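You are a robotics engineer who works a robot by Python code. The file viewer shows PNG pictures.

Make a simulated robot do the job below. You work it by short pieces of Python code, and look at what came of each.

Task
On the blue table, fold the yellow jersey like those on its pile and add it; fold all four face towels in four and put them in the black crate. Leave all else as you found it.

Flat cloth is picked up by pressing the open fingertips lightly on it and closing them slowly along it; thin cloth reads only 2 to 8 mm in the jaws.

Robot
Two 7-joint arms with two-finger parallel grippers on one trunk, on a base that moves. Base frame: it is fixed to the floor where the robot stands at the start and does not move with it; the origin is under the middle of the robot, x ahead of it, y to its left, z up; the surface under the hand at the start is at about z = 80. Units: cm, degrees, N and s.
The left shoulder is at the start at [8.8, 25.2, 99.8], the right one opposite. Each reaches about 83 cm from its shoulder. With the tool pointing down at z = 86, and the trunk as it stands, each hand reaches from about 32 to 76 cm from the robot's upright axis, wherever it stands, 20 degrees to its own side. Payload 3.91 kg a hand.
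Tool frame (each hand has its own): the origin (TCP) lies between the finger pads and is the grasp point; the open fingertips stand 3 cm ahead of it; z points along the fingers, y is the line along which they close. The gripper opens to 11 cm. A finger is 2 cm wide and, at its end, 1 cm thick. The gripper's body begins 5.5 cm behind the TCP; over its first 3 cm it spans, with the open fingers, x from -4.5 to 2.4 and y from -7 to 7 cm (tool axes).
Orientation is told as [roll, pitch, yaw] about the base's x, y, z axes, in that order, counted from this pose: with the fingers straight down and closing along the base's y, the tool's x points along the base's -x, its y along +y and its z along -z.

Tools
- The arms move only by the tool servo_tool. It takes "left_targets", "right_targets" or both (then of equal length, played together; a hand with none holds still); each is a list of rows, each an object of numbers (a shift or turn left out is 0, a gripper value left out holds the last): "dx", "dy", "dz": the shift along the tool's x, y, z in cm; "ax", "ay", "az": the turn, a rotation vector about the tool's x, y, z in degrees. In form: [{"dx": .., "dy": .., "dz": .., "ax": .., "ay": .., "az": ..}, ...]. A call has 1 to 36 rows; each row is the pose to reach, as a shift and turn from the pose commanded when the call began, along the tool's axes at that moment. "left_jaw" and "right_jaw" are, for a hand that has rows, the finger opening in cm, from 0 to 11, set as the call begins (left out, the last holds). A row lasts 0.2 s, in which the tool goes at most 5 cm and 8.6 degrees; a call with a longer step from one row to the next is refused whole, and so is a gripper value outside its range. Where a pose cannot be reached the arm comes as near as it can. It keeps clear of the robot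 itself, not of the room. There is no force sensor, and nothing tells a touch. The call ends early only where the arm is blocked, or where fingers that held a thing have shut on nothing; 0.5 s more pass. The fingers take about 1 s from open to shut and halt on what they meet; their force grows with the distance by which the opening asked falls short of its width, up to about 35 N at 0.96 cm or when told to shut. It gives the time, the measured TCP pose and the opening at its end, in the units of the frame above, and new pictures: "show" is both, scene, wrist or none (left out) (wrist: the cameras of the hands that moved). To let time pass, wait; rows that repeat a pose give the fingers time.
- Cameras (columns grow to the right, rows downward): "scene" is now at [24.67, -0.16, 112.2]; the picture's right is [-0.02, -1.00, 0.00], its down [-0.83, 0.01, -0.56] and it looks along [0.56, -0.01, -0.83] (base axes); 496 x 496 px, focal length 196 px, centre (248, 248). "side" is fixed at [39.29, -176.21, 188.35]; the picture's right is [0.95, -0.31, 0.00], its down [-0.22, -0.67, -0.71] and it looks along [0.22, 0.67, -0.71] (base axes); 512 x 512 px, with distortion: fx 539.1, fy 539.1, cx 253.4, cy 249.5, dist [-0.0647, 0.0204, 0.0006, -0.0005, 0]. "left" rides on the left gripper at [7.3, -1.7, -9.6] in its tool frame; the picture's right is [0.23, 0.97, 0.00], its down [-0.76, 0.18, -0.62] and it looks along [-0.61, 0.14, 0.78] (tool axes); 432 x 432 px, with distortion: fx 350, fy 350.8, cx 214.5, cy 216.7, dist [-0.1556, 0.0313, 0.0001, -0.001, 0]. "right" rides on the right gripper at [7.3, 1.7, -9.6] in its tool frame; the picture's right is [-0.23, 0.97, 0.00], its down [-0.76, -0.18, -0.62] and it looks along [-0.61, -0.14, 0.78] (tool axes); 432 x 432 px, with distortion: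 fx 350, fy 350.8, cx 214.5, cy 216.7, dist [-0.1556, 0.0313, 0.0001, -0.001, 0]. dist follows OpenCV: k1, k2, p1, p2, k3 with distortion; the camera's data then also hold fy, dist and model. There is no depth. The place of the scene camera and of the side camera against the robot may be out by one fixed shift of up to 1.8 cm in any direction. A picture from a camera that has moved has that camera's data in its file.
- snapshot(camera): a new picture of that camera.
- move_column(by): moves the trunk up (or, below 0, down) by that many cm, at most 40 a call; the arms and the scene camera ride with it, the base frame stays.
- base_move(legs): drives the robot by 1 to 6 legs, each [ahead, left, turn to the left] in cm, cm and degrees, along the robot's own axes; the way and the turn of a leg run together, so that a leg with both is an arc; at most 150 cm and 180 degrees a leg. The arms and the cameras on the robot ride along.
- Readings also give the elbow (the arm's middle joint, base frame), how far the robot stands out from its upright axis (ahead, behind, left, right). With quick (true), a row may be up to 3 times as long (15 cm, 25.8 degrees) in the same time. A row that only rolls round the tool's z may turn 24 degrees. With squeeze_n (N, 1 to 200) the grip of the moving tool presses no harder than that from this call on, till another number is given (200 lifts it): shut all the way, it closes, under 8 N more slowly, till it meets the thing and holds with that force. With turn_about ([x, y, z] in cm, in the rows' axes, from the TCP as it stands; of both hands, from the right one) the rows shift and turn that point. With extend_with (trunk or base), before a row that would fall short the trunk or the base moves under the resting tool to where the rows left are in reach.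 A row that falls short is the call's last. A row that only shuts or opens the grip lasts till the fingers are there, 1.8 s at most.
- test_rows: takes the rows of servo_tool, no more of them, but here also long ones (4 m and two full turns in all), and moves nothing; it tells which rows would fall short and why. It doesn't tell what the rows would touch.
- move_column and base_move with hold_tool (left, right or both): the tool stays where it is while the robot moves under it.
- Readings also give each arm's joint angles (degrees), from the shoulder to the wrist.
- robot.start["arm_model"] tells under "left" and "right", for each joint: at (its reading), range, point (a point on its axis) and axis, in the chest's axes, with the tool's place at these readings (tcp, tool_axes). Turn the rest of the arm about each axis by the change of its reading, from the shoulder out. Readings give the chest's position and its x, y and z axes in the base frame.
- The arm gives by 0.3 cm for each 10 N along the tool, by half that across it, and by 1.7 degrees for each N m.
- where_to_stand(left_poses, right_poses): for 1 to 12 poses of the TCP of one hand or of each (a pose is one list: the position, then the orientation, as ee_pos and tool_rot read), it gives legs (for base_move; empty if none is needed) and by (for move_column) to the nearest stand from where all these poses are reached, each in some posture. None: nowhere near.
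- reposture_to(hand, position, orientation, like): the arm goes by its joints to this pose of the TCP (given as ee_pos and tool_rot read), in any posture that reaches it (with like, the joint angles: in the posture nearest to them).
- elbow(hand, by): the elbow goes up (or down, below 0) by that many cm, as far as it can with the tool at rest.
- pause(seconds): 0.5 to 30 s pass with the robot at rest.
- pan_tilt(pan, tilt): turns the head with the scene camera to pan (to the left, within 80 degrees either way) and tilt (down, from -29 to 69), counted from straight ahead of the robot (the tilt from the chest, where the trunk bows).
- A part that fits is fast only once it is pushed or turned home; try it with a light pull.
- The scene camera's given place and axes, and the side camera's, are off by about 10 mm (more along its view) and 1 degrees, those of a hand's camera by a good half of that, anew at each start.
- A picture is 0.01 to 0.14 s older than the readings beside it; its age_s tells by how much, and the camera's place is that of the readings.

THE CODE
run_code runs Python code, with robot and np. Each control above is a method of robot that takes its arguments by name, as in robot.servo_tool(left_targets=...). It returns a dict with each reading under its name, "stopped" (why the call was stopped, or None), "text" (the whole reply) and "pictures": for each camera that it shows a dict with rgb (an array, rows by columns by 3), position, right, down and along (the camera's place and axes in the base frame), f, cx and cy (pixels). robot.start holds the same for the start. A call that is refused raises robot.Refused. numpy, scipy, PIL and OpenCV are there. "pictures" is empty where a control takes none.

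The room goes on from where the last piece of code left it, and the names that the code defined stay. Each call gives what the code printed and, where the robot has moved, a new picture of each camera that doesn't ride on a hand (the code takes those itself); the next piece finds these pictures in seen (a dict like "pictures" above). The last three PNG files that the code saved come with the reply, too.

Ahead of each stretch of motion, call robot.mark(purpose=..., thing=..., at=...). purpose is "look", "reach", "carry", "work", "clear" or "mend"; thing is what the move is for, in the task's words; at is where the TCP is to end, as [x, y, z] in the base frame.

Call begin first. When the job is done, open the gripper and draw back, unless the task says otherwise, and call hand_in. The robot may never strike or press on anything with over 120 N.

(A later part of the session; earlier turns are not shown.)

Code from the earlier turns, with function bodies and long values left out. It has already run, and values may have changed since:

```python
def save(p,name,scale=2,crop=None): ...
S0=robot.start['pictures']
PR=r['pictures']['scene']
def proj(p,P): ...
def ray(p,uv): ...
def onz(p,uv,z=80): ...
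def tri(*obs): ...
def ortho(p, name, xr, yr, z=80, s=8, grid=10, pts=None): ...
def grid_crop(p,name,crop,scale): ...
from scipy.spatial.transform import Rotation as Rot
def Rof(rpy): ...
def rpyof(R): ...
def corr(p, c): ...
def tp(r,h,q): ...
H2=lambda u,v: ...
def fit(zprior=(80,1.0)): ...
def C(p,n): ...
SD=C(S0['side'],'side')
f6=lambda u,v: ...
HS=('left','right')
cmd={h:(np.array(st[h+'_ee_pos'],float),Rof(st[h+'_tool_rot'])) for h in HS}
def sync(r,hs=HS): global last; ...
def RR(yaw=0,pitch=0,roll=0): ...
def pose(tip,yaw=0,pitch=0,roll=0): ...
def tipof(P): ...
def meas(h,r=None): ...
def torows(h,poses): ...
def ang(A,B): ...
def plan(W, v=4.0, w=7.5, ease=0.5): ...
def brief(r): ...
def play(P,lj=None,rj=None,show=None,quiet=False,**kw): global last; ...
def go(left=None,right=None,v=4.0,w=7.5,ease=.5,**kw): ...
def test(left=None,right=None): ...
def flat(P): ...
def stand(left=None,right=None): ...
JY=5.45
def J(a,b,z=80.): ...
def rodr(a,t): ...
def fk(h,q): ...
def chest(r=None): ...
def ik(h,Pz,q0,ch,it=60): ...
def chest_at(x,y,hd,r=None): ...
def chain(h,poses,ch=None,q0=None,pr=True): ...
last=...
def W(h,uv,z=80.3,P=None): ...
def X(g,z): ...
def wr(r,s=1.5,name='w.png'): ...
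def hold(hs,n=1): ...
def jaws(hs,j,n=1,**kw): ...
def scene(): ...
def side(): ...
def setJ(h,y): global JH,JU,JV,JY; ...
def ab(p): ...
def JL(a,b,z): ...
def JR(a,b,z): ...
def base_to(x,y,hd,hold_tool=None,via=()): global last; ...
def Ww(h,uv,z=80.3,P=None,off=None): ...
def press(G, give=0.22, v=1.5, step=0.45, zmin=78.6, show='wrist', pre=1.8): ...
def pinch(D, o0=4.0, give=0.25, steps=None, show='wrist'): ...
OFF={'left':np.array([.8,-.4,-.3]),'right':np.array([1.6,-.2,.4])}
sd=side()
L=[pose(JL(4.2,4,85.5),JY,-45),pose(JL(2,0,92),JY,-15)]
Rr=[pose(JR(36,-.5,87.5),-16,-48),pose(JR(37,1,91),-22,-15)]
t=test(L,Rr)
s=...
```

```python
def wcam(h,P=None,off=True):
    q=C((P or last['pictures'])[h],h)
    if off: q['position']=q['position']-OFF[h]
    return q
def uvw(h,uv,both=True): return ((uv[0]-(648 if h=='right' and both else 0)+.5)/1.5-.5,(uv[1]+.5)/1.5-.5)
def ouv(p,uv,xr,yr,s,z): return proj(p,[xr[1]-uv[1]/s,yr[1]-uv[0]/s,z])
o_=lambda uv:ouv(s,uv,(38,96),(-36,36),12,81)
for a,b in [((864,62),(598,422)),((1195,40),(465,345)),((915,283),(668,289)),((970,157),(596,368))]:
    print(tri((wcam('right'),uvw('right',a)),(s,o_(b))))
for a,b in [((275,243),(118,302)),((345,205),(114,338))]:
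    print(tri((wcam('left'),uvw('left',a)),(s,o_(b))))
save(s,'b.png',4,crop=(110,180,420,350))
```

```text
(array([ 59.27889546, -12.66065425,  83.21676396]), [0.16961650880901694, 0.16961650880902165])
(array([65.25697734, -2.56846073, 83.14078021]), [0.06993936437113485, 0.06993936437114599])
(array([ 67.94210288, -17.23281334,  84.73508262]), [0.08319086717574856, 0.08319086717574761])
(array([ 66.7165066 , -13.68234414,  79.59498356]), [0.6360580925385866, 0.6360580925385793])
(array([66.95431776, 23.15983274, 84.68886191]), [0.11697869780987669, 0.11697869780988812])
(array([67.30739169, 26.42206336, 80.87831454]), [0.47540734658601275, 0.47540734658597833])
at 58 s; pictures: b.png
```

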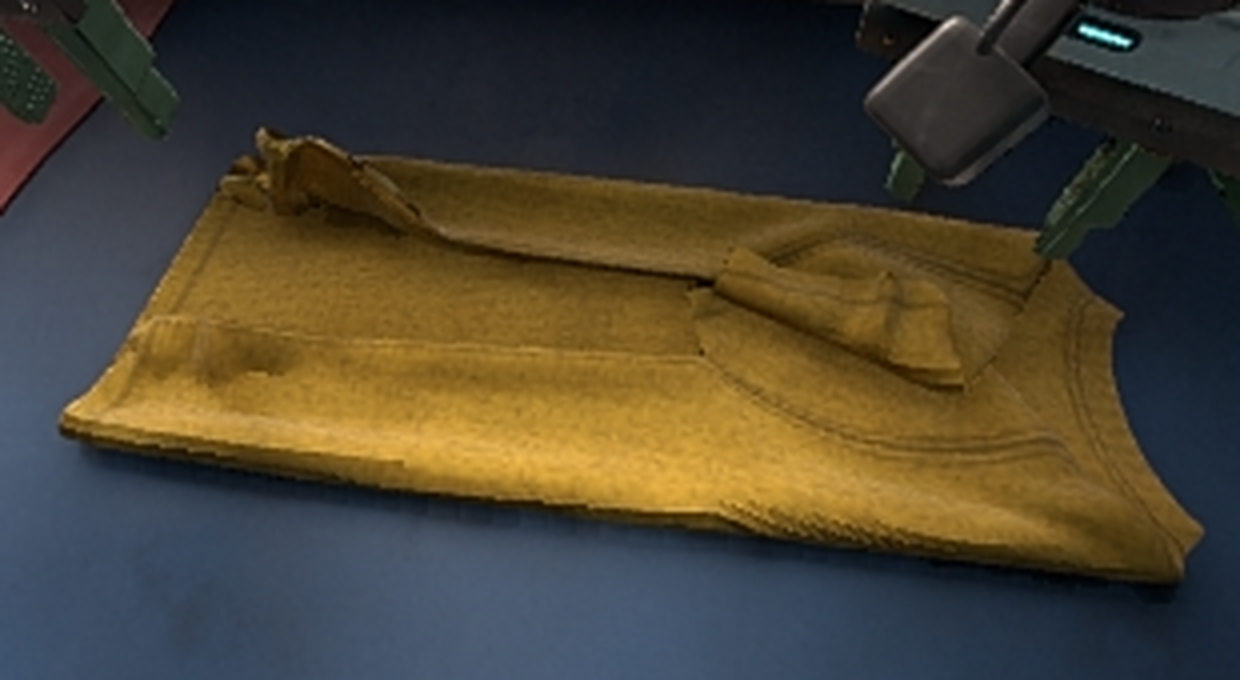

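```python
def TL(x,y,z): return np.array([x,y,z])+OFF['left']
def TR(x,y,z): return np.array([x,y,z])+OFF['right']
robot.mark(purpose="work",thing="yellow jersey",at=list(TL(57,21.5,88).round(1)))
L=[pose(TL(69,22.6,88),JY,-15),pose(TL(70.6,22.4,84.5),JY,-15),pose(TL(70,22.3,82.7),JY,-15)]
Rr=[pose(TR(66,-10,87),-22,-15),pose(TR(67.6,-10.3,84),-22,-15),pose(TR(67,-10,82.3),-22,-15)]
L2=[pose(TL(65,22.1,82.0),JY,-15),pose(TL(60,22,81.9),JY,-12),pose(TL(57,22,86),JY,-5)]
R2=[pose(TR(61,-7.8,82.3),-22,-15),pose(TR(55,-5.6,82.4),-22,-10),pose(TR(53.5,-6,86),-18,0)]
t=test(L+L2,Rr+R2);print(t)
if 'short' not in t:
    r=go(L,Rr,v=3,lj=3.2,quiet=True)
    r=go(L2,R2,v=1.6,show='wrist');wr(r)
    s=scene();ortho(s,'a.png',(38,96),(-36,36),z=81,s=12,grid=5)
    save(side()['rgb'],'c.png',6,crop=(95,50,255,180))
```

```text
every row is in reach
t=62.6 stopped=None base=[12.8, -4.05, 10.1]
 left tip [57.8  21.53 85.74] rot [-0.2, -4.9, 2.9] open 3.25  tcp-cmd [ 0.   -0.06  0.04]
 right tip [55.2  -6.2  86.42] rot [0.0, 0.1, -17.9] open 4.39  tcp-cmd [0.1  0.   0.02]
at 63 s; pictures: scene, side, w.png, a.png, c.png
```

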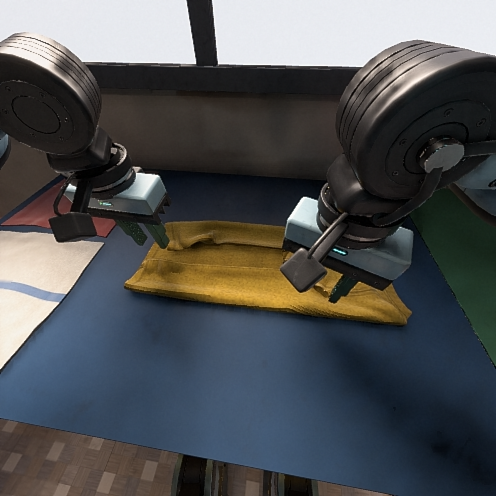

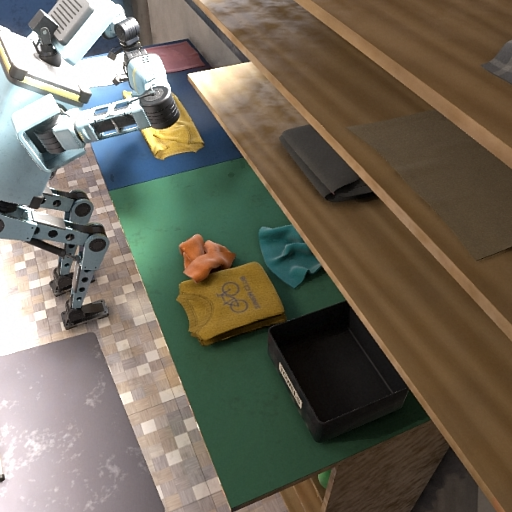

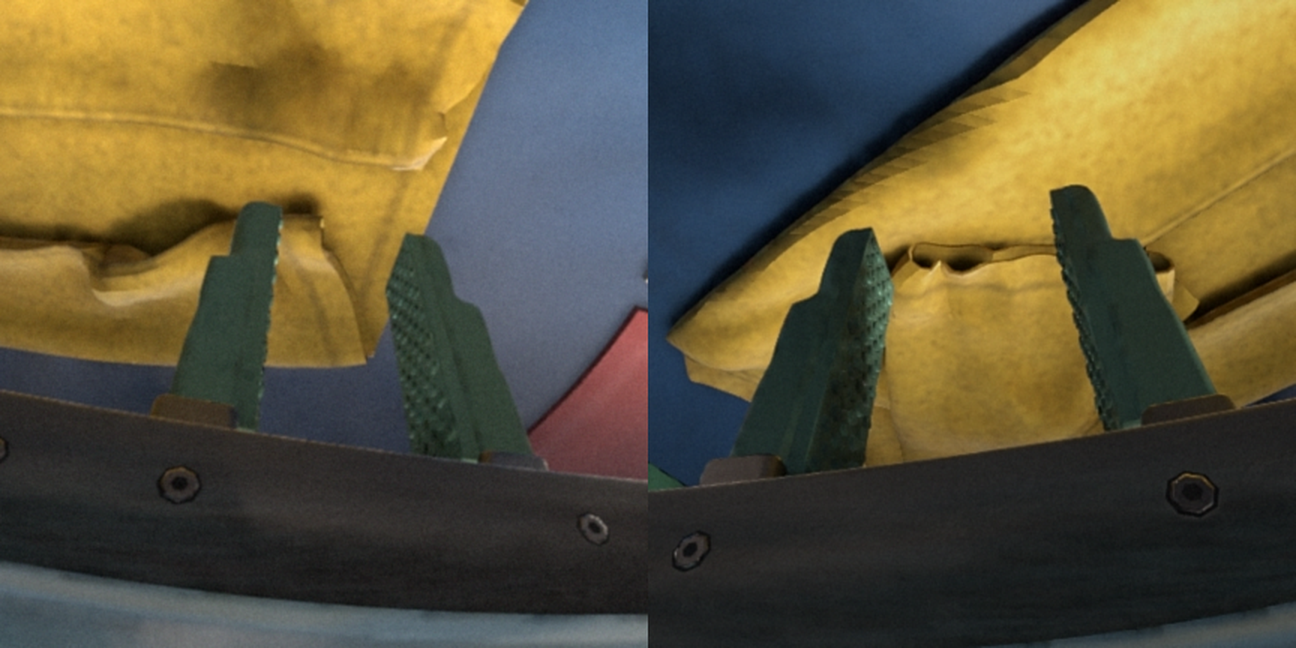

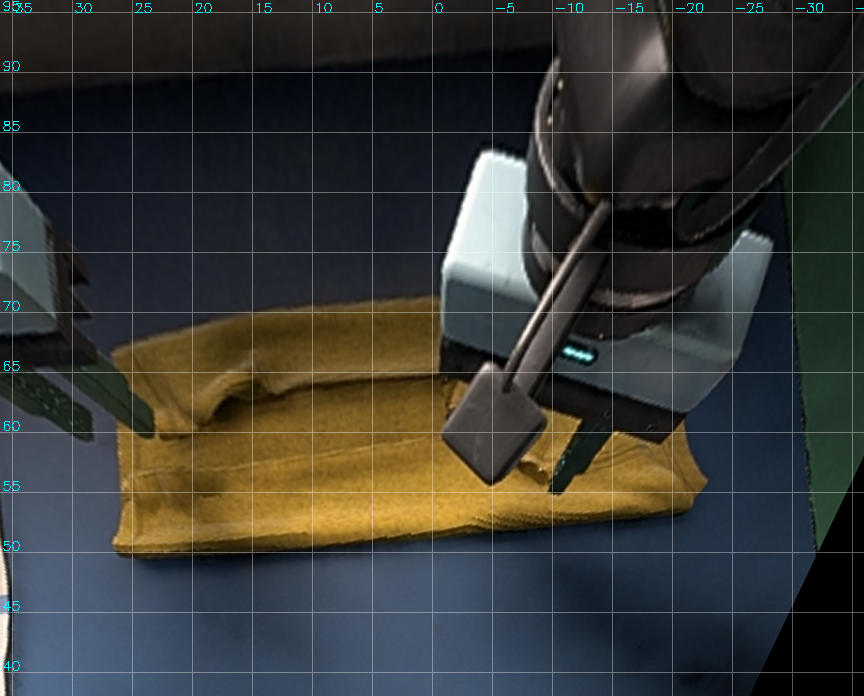

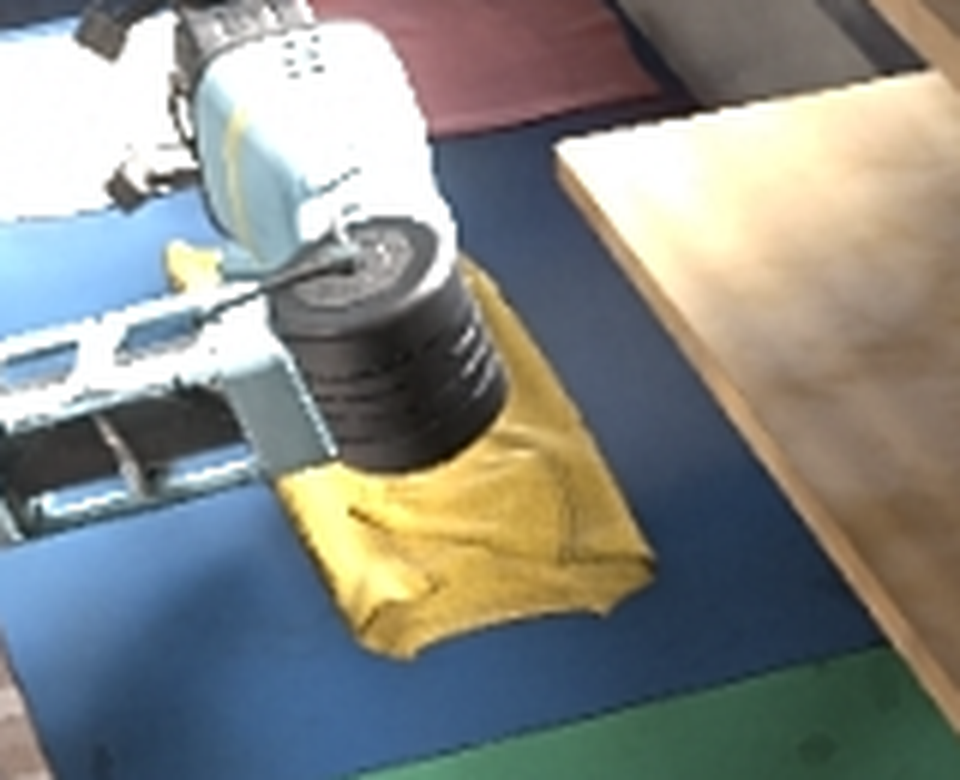

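```python
def poseT(tip,yaw=0,lx=0,ly=0):
    # top of the hand leans toward (lx,ly), degrees
    R=Rot.from_rotvec(np.radians([-ly,lx,0])).as_matrix()@RR(yaw); return (np.array(tip,float)-3*R[:,2],R)
TY=5.4;TX=np.array([np.cos(np.radians(TY)),np.sin(np.radians(TY))]);TV=np.array([-TX[1],TX[0]])
def rot2(v,a): a=np.radians(a);return np.array([[np.cos(a),-np.sin(a)],[np.sin(a),np.cos(a)]])@np.asarray(v)
ortho(s,'a.png',(20,70),(-45,45),z=79.9,s=12,grid=5)
c0=np.array([61.1,1.4]);y0=4.3
pl=np.array([58.1,22.3]);prr=np.array([62.2,-10.5])
def turn_path(c1,n=14,ll=((-5,0),(-18,8)),lr=((10,0),(35,-10)),zl=79.6,zr=80.7):
    L=[];Rr=[]
    for t in np.linspace(0,1,n+1):
        a=t*(TY-90-y0);c=c0+(np.array(c1)-c0)*t
        l=np.array(ll[0])*(1-t)+np.array(ll[1])*t;q=np.array(lr[0])*(1-t)+np.array(lr[1])*t
        L.append(poseT(X(c+rot2(pl-c0,a)+OFF['left'][:2],zl+.9*np.sin(np.radians(np.linalg.norm(l)))),y0+a,*l))
        Rr.append(poseT(X(c+rot2(prr-c0,a)+OFF['right'][:2],zr+.9*np.sin(np.radians(np.linalg.norm(q)))),y0+a,*q))
    return L,Rr
for c1 in [(52.5,-7),(52.8,-10)]:
    L,Rr=turn_path(c1);print(tipof(L[-1]),tipof(Rr[-1]));print(test(L,Rr))
chain('left',L[::7]);chain('right',Rr[::7])
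```

```text
[74.13855606 -3.99932632 79.90335195] [42.22331021 -8.52824685 81.23408394]
every row is in reach
[74.43855606 -6.99932632 79.90335195] [ 42.52331021 -11.52824685  81.23408394]
every row is in reach
left [59. 22. 80.] q [ 140.   43. -104.  114.   94.  -80.   65.] err 0.0 elbow [ 39.  47. 105.] wrist [ 57.  22. 102.]
left [70. 12. 80.] q [ 136.   23. -100.   90.   91.  -74.   18.] err 0.0 elbow [ 46.  38. 104.] wrist [ 66.  14. 101.]
left [74. -7. 80.] q [133.  -6. -98.  67.  87. -69. -20.] err 0.0 elbow [ 50.  21. 103.] wrist [ 68.  -4. 101.]
right [ 64. -11.  81.] q [ 132.   36.  -93.  102.  -75.   92. -109.] err 0.0 elbow [ 57. -40. 102.] wrist [ 68. -11. 103.]
right [ 51. -14.  81.] q [133.  49. -95. 124. -63.  85. -56.] err 0.0 elbow [ 54. -46. 102.] wrist [ 59. -16. 101.]
right [ 43. -12.  81.] q [ 134.   48. -100.  132.  -53.   73.  -10.] err 0.0 elbow [ 54. -46. 102.] wrist [ 55. -15.  99.]
at 63 s; pictures: scene, side, a.png
```

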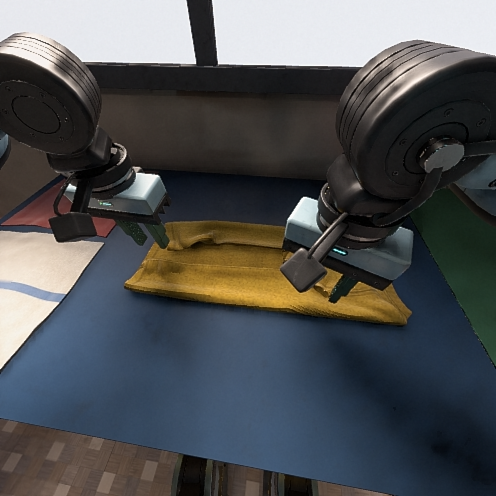

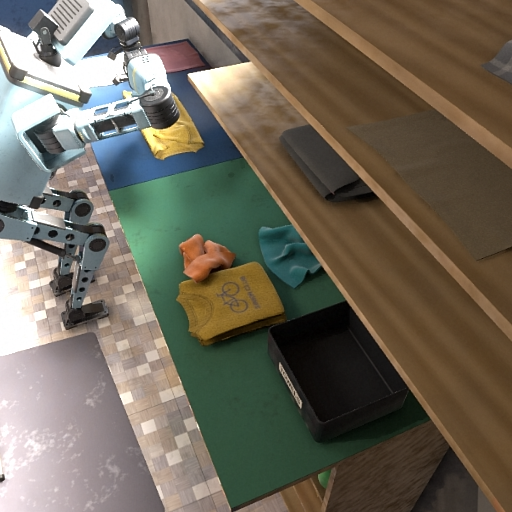

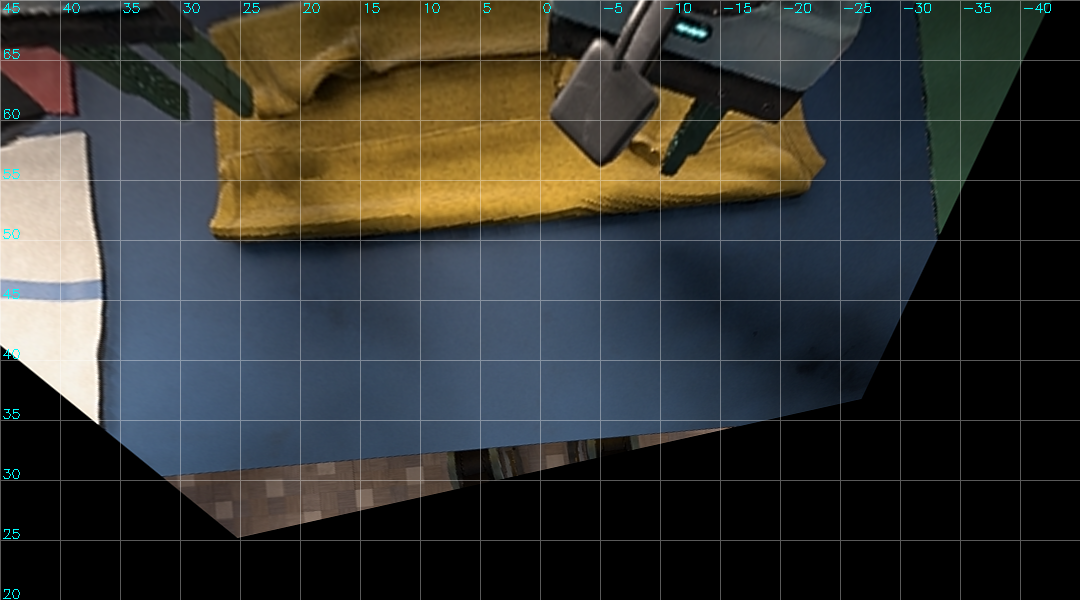

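```python
c1=(52.4,-5.5);L,Rr=turn_path(c1);print(test(L,Rr))
up=lambda P,d:(P[0]+np.array([0,0,d]),P[1])
robot.mark(purpose="reach",thing="yellow jersey",at=list(L[0][0].round(1)))
r=go([up(L[0],3.5),up(L[0],0)],[up(Rr[0],3.5),up(Rr[0],0)],v=2.2,ease=.9,lj=0,rj=0,show='wrist');wr(r)
```

```text
every row is in reach
t=64.7 stopped=None base=[12.8, -4.05, 10.1]
 left tip [58.93 21.88 80.05] rot [-0.2, -5.1, 4.5] open 0.00  tcp-cmd [ 0.02 -0.03  0.37]
 right tip [ 63.88 -10.7   81.11] rot [0.7, 9.9, 4.5] open 0.00  tcp-cmd [0.08 0.   0.26]
at 65 s; pictures: scene, side, w.png
```

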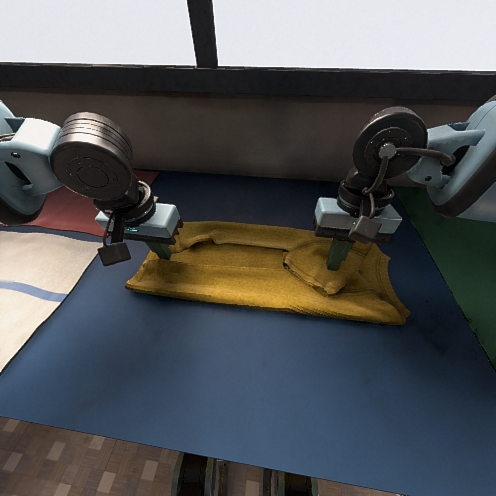

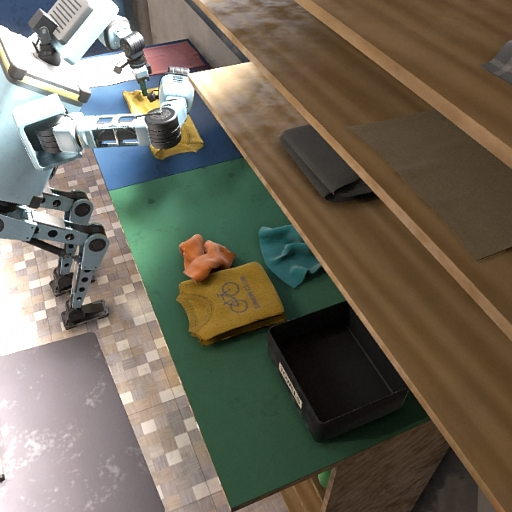

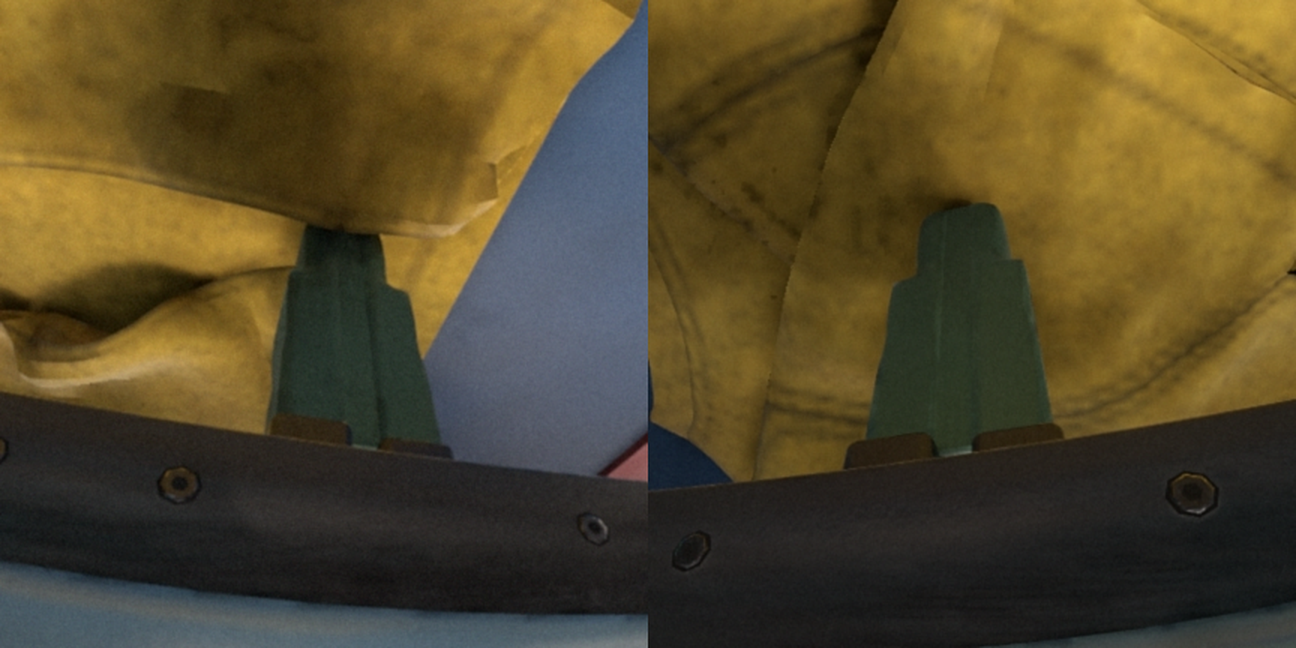

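```python
L,Rr=turn_path(c1,n=21)
robot.mark(purpose="work",thing="yellow jersey",at=list(L[-1][0].round(1)))
r=play({'left':L[1:8],'right':Rr[1:8]})
```

```text
t=66.6 stopped=None base=[12.8, -4.05, 10.1]
 left tip [66.69 18.4  80.1 ] rot [1.7, -9.5, -25.6] open 0.00  tcp-cmd [-0.03  0.04  0.35]
 right tip [ 54.99 -11.92  81.18] rot [-4.9, 17.7, -26.1] open 0.00  tcp-cmd [0.1  0.07 0.2 ]
at 67 s; pictures: scene, side
```

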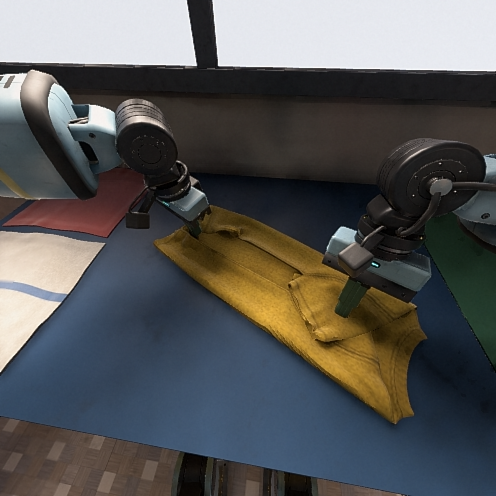

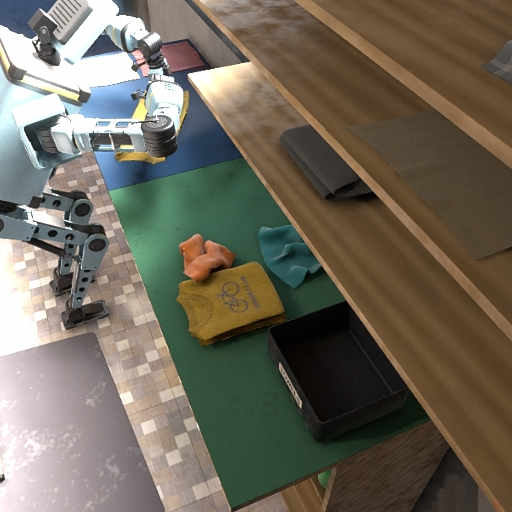

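```python
Rr2=[up(P,-.2*i/14) for i,P in enumerate(Rr[8:])]
r=play({'left':L[8:],'right':Rr2},show='wrist');wr(r)
r2=robot.pan_tilt(pan=-10,tilt=66);last=r2;s=C(r2['pictures']['scene'],'scene')
ortho(s,'a.png',(18,90),(-36,30),z=80.6,s=12,grid=5)
save(side()['rgb'],'c.png',6,crop=(60,60,220,200))
```

```text
t=69.9 stopped=None base=[12.8, -4.05, 10.1]
 left tip [74.09 -2.39 80.33] rot [17.4, -9.2, -86.0] open 0.00  tcp-cmd [0.05 0.09 0.43]
 right tip [42.23 -7.02 81.37] rot [-34.3, 12.6, -88.6] open 0.00  tcp-cmd [ 0.09 -0.    0.33]
at 71 s; pictures: scene, side, w.png, a.png, c.png
```

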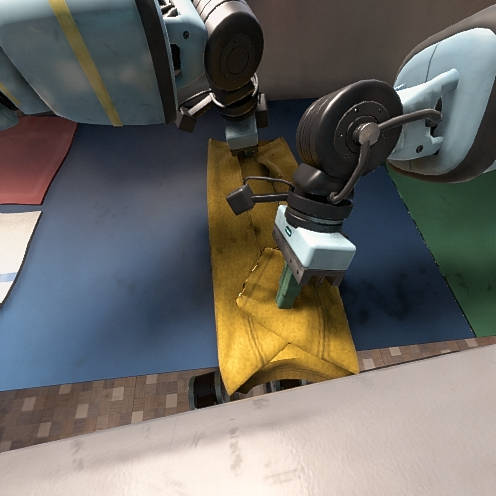

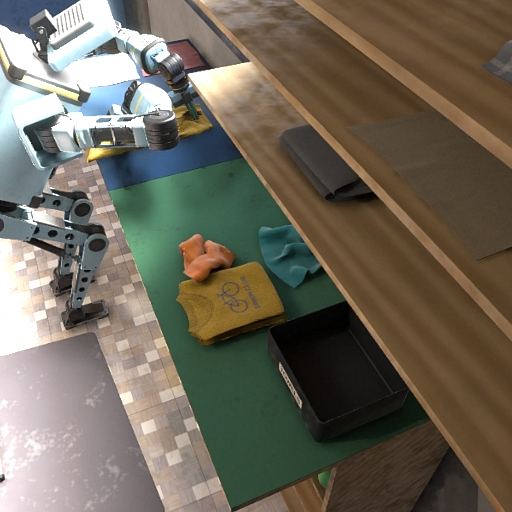

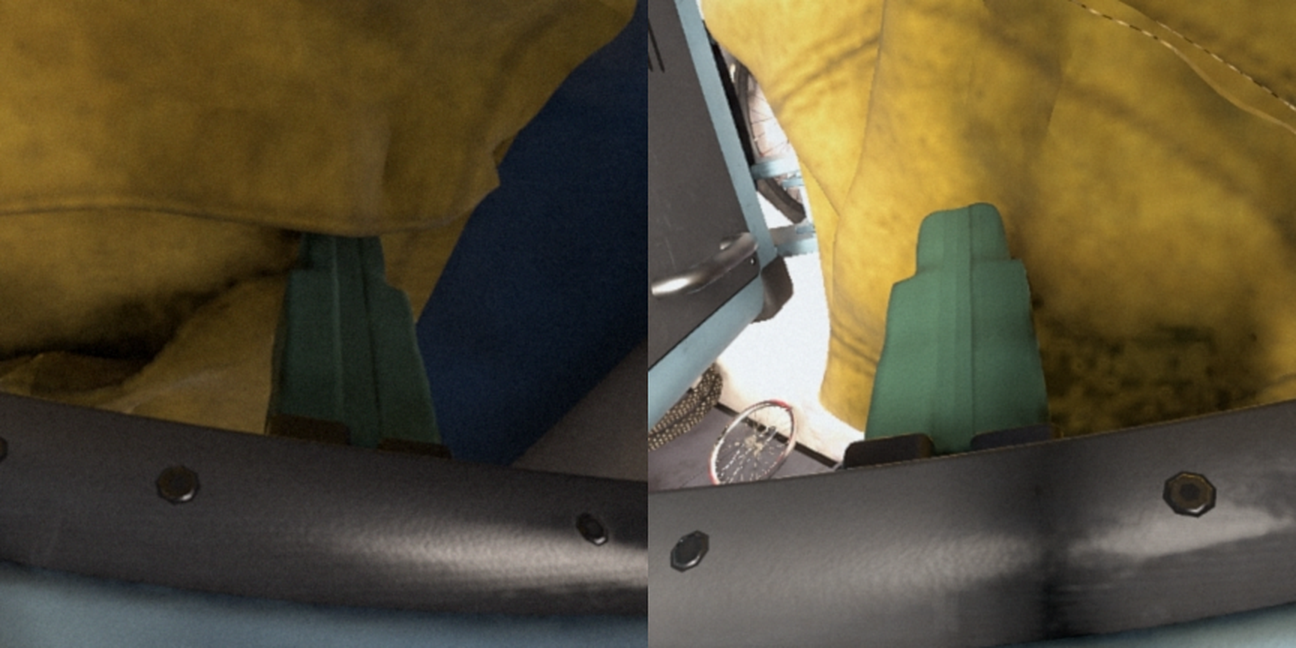

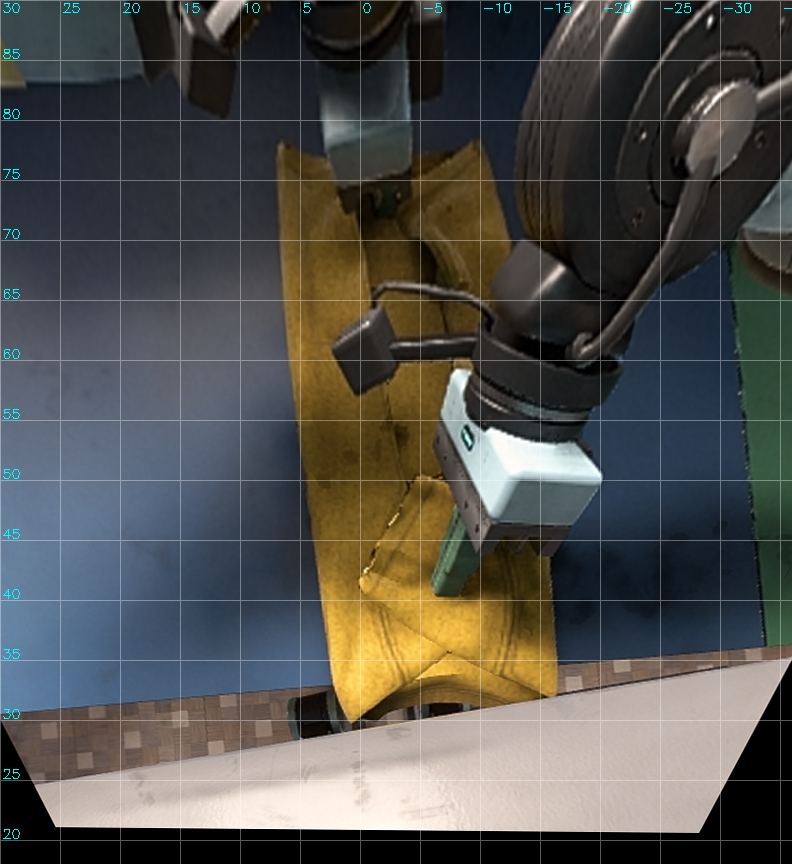

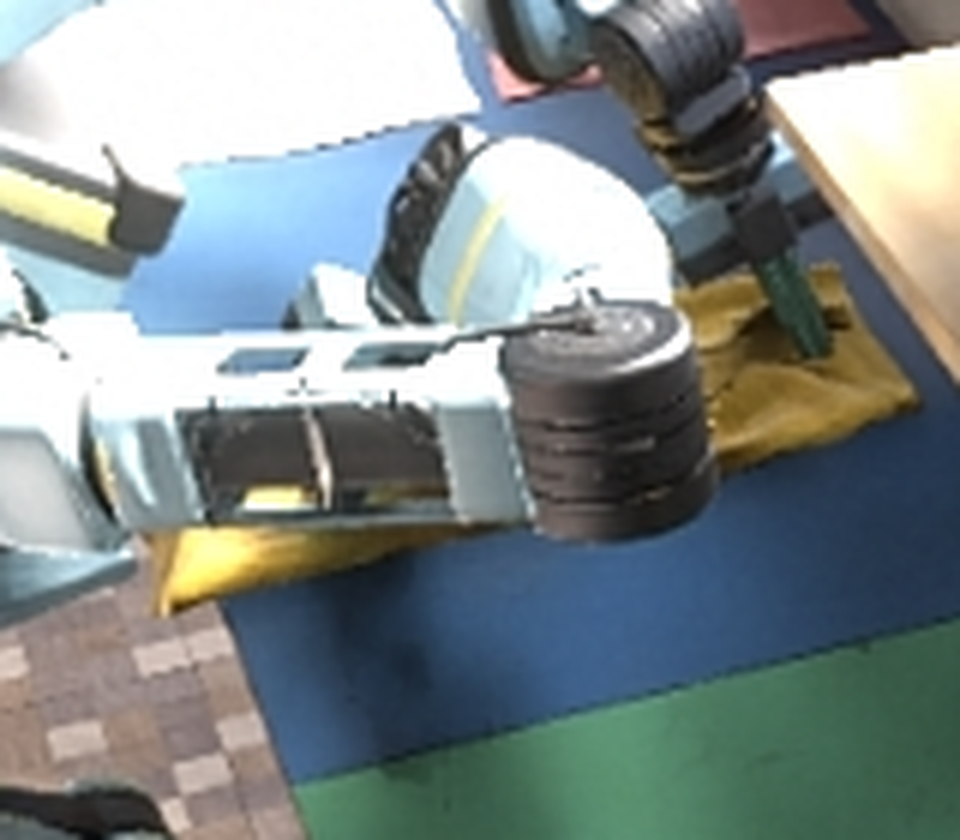

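```python
YW=TY-90
gl=np.array([76.0,3.9])+OFF['left'][:2];gr=np.array([76.6,-6.8])+OFF['right'][:2]
L=[up(cmd['left'],3),poseT(X((75.5,1),85),YW,-5,11),poseT(X(gl,84.5),YW,3,12)]
Rr=[up(cmd['right'],4),poseT(X((60,-12),88),YW,18,-20),poseT(X(gr,85),YW,7,-22)]
Pn=plan({'left':L,'right':Rr});t=test(Pn['left'],Pn['right']);print(t)
print(test(poseT(X(gl,79.8),YW,3,12),poseT(X(gr,80.5),YW,7,-22)))
if 'short' not in t:
    robot.mark(purpose="reach",thing="yellow jersey",at=list(X(gl,83).round(1)))
    r=play({h:Pn[h][:2] for h in HS},quiet=True)
    r=play({h:Pn[h][2:] for h in HS},lj=4.2,rj=4.2,show='wrist');wr(r)
```

```text
every row is in reach
every row is in reach
t=75.0 stopped=None base=[12.8, -4.05, 10.1]
 left tip [76.75  3.47 84.51] rot [-4.3, -11.6, -84.0] open 4.21  tcp-cmd [-0.05 -0.03  0.01]
 right tip [78.24 -6.97 84.96] rot [-5.3, 22.7, -85.7] open 4.20  tcp-cmd [ 0.04  0.02 -0.04]
at 75 s; pictures: scene, side, w.png
```

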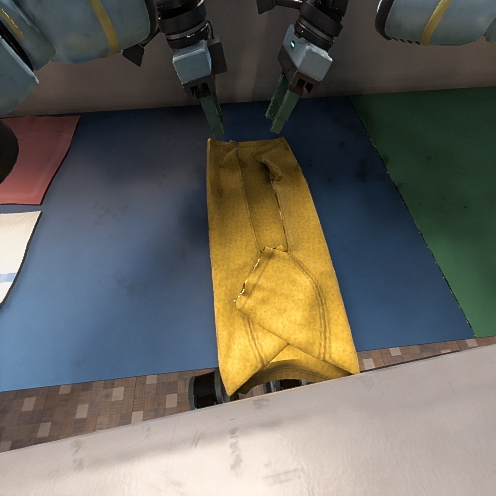

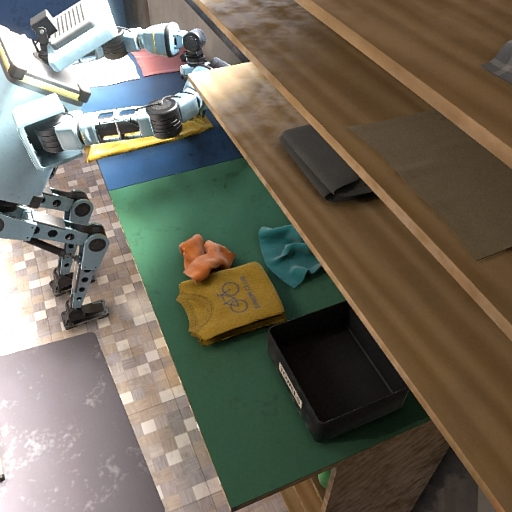

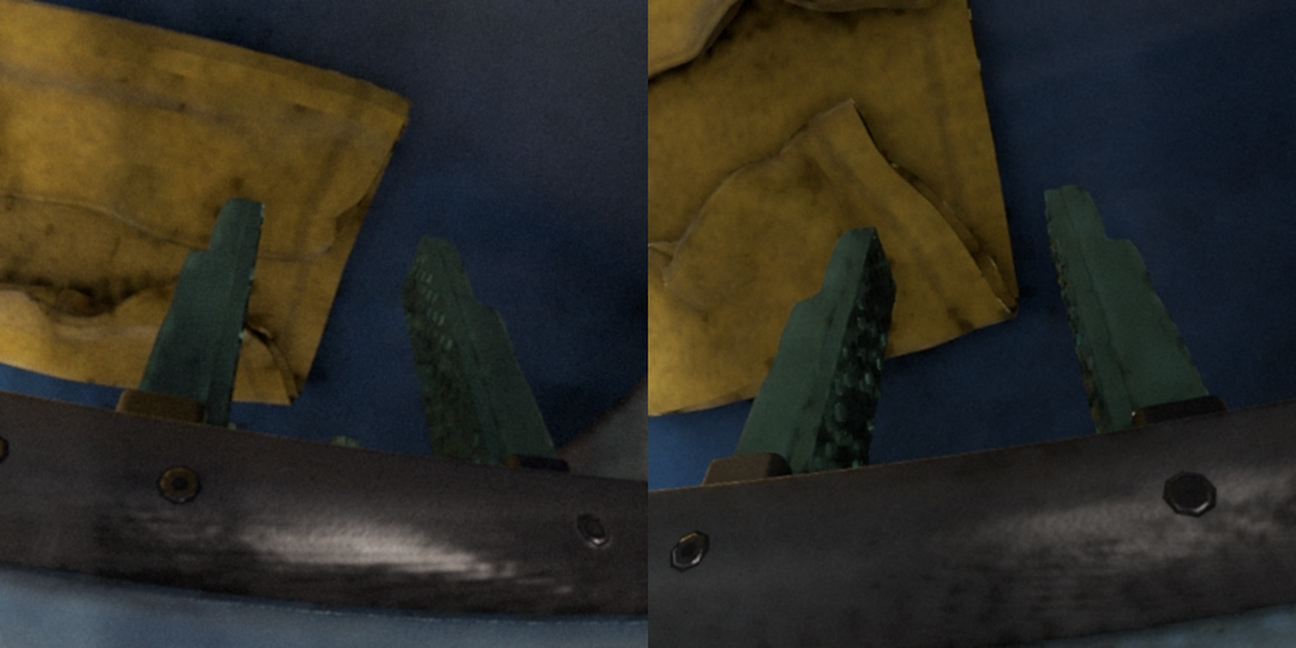

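```python
WP=last['pictures']
for uv in [(408,102),(362,215),(300,400)]: print('L',Ww('left',uv,80.2,WP).round(2))
for uv in [(1017,310),(995,170),(970,10),(853,100),(930,215)]: print('R',Ww('right',uv,80.8,WP).round(2))
robot.mark(purpose="look",thing="room behind the robot",at=list(cmd['left'][0].round(1)))
r2=robot.pan_tilt(pan=-80,tilt=22);last=r2;PR2=C(r2['pictures']['scene'],'scene');save(PR2,'a.png')
r2=robot.pan_tilt(pan=80,tilt=22);last=r2;PL2=C(r2['pictures']['scene'],'scene');save(PL2,'b.png')
r2=robot.pan_tilt(pan=-8,tilt=60);last=r2
```

```text
L [77.71  6.2  80.2 ]
L [77.94  1.72 80.2 ]
L [ 79.26 -10.95  80.2 ]
R [79.15 -9.97 80.8 ]
R [78.8  -5.25 80.8 ]
R [78.47 -0.22 80.8 ]
R [74.29 -2.47 80.8 ]
R [76.48 -6.51 80.8 ]
at 82 s; pictures: scene, side, a.png, b.png
```

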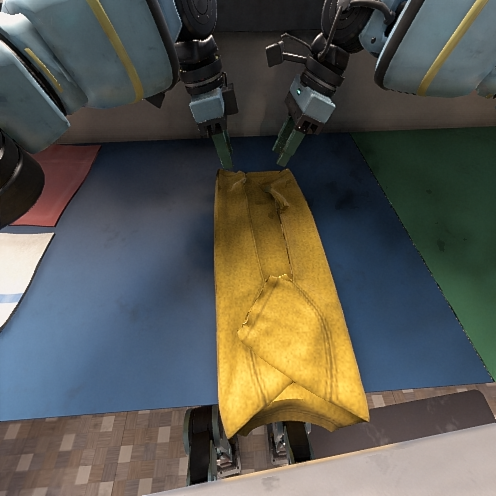

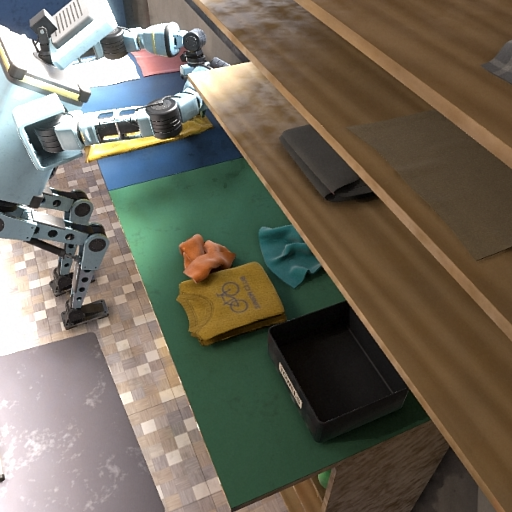

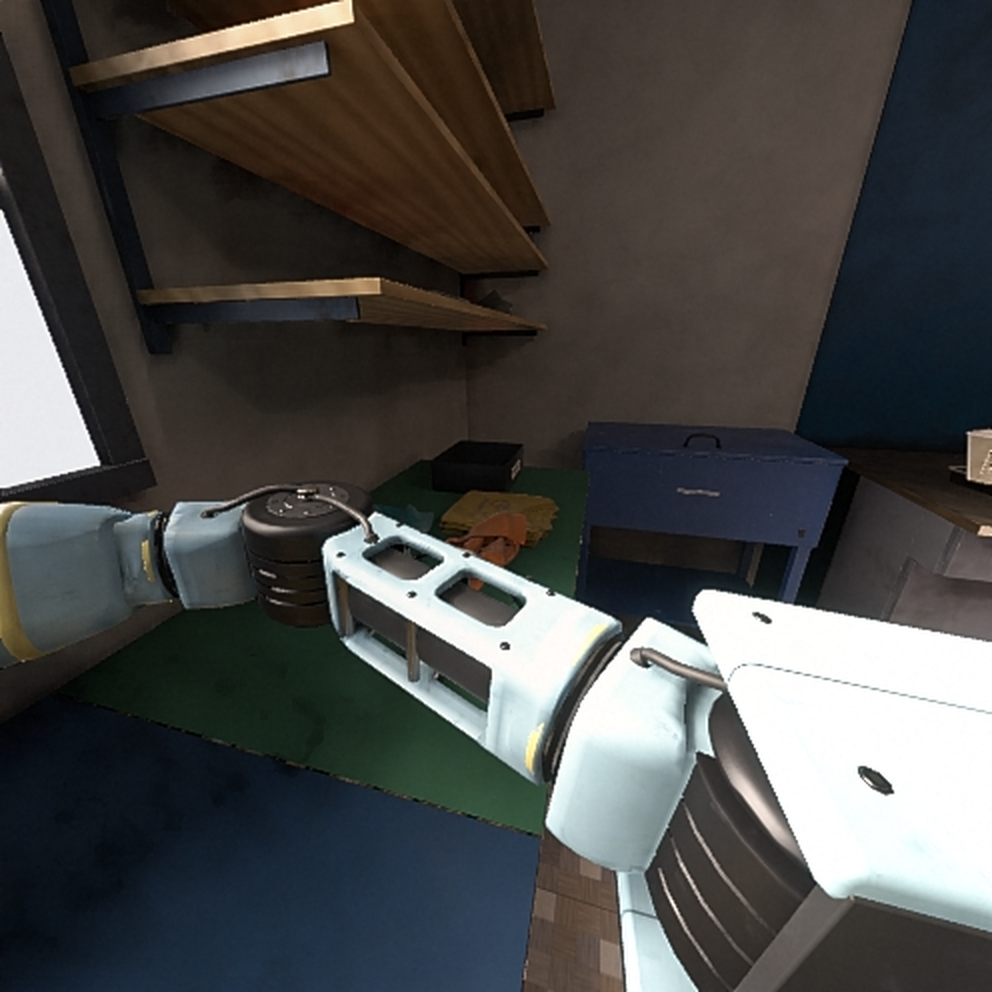

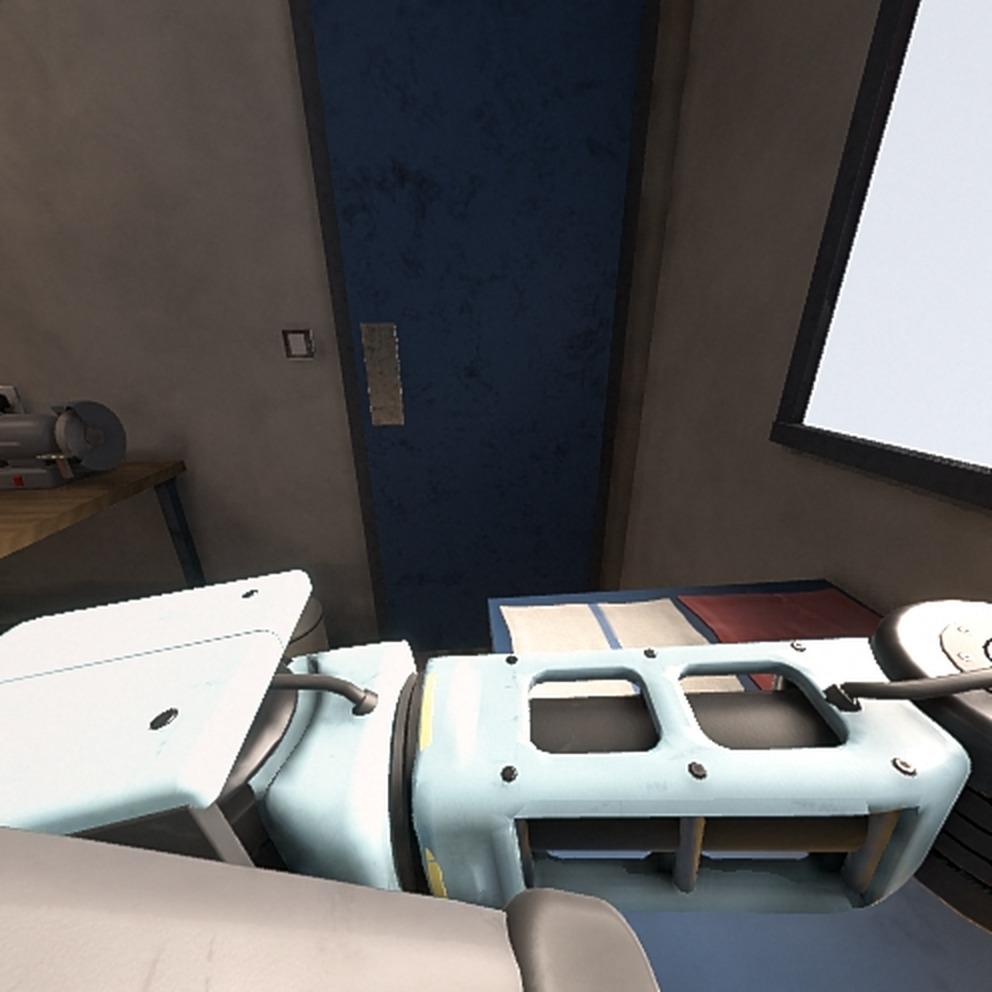

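```python
print('shelf corner',tri((PR2,H2(381,279)),(SD,H2(376,148))))
zsh=tri((PR2,H2(381,279)),(SD,H2(376,148)))[0]
print('shelf far',onz(SD,(512,500),zsh[2]).round(1),onz(SD,H2(505,123),zsh[2]).round(1))
PRc=C(PR,'scene')
print('blue cab leg on floor',onz(PRc,H2(633,479),0).round(1))
print('cab corner',tri((PR2,H2(590,526)),(PRc,H2(682,354))))
for z in (85,90,95): print(z,'cab top',onz(PR2,H2(586,447),z).round(0),onz(PR2,H2(847,463),z).round(0),'bench',onz(PR2,H2(850,466),z).round(0),onz(PR2,H2(990,532),z).round(0),'left bench',onz(PL2,H2(185,462),z).round(0),onz(PL2,H2(0,548),z).round(0))
print('rod end',onz(SD,(3,478),1).round(0))
grid_crop(S0['side'],'a.png',(0,400,100,512),8)
```

```text
shelf corner (array([ 61.33963799, -55.93710066, 126.16581435]), [0.20774692997228816, 0.207746929972243])
shelf far [  73.2 -164.8  126.2] [ 78.4 -54.2 126.2]
blue cab leg on floor [  45.3 -147.1    0. ]
cab corner (array([  45.50307912, -162.71146354,   49.52391124]), [0.9342478928664298, 0.9342478928664303])
85 cab top [  49. -149.   85.] [ -27. -153.   85.] bench [ -26. -150.   85.] [ -32. -108.   85.] left bench [-70. 131.  85.] [-63.  75.  85.]
90 cab top [  46. -129.   90.] [ -18. -133.   90.] bench [ -18. -130.   90.] [-23. -94.  90.] left bench [-55. 114.  90.] [-49.  66.  90.]
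95 cab top [  44. -110.   95.] [ -10. -113.   95.] bench [  -9. -110.   95.] [-14. -80.  95.] left bench [-41.  96.  95.] [-36.  57.  95.]
rod end [-22. -79.   1.]
at 82 s; pictures: a.png
```

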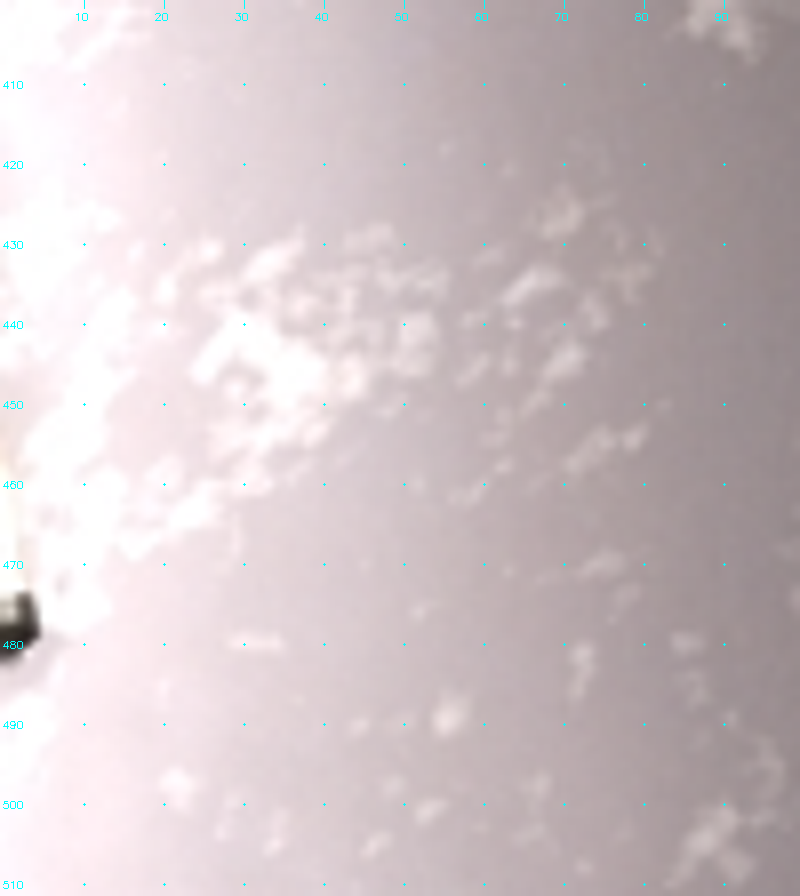

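```python
def pressP(G,give=.22,v=1.5,step=.4,show='wrist',pre=1.8,maxit=4):
    # G: hand -> pose at guessed touch; lower till the arm gives a little
    dz={h:-give for h in G}
    r=play(plan({h:[up(G[h],pre),up(G[h],dz[h])] for h in G},v=v,ease=.8),quiet=True,show=show)
    for k in range(maxit):
        if r['stopped']: break
        d={h:meas(h)[0][2]-cmd[h][0][2] for h in G};todo={}
        for h in G:
            if d[h]<.1: todo[h]=dz[h]-step
            elif d[h]>give+.35: todo[h]=dz[h]+d[h]-give
        if not todo: break
        dz.update(todo); r=play({h:[up(G[h],dz[h])] for h in G},quiet=True,show=show)
    print(brief(r));return r
r=pressP({'left':poseT((76.2,2.9,80.05),YW,5,12),'right':poseT((77.3,-6.9,80.9),YW,6.5,-22)});wr(r)
```

```text
t=82.8 stopped=None base=[12.8, -4.05, 10.1]
 left tip [76.25  2.88 80.25] rot [-5.6, -11.5, -84.2] open 4.20  tcp-cmd [ 0.02 -0.02  0.43]
 right tip [77.35 -6.9  81.03] rot [-4.5, 22.8, -85.5] open 4.19  tcp-cmd [ 0.05 -0.02  0.35]
at 83 s; pictures: scene, side, w.png
```

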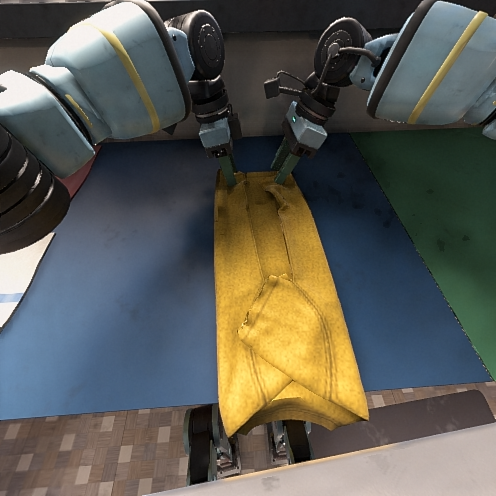

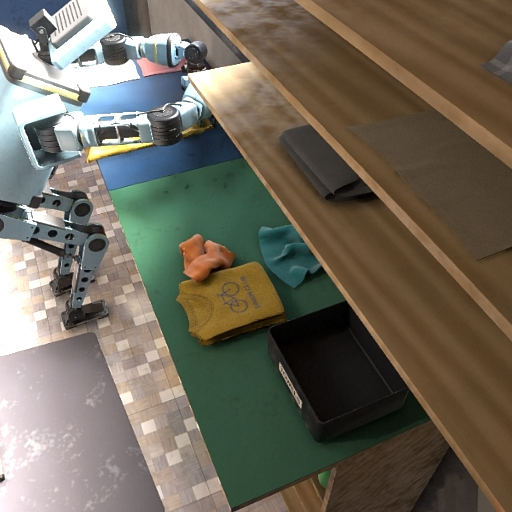

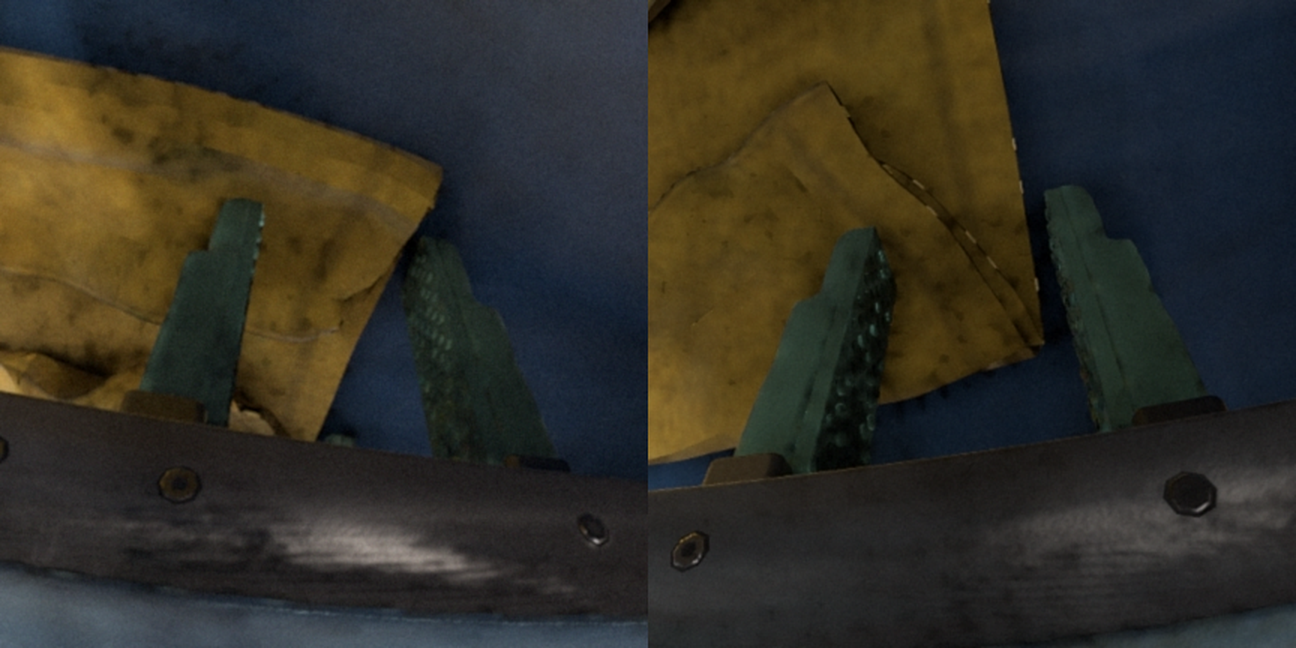

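```python
r=pinch({'left':-1.6*TX,'right':-1.6*TX},o0=4.2,give=.25);wr(r)
```

```text
t=86.5 stopped=None base=[12.8, -4.05, 10.1]
 left tip [74.69  2.7  80.26] rot [-6.0, -11.3, -84.0] open 0.61  tcp-cmd [ 0.07 -0.06  0.26]
 right tip [75.85 -7.03 81.16] rot [-4.2, 22.9, -85.3] open 0.48  tcp-cmd [0.12 0.   0.38]
at 87 s; pictures: scene, side, w.png
```

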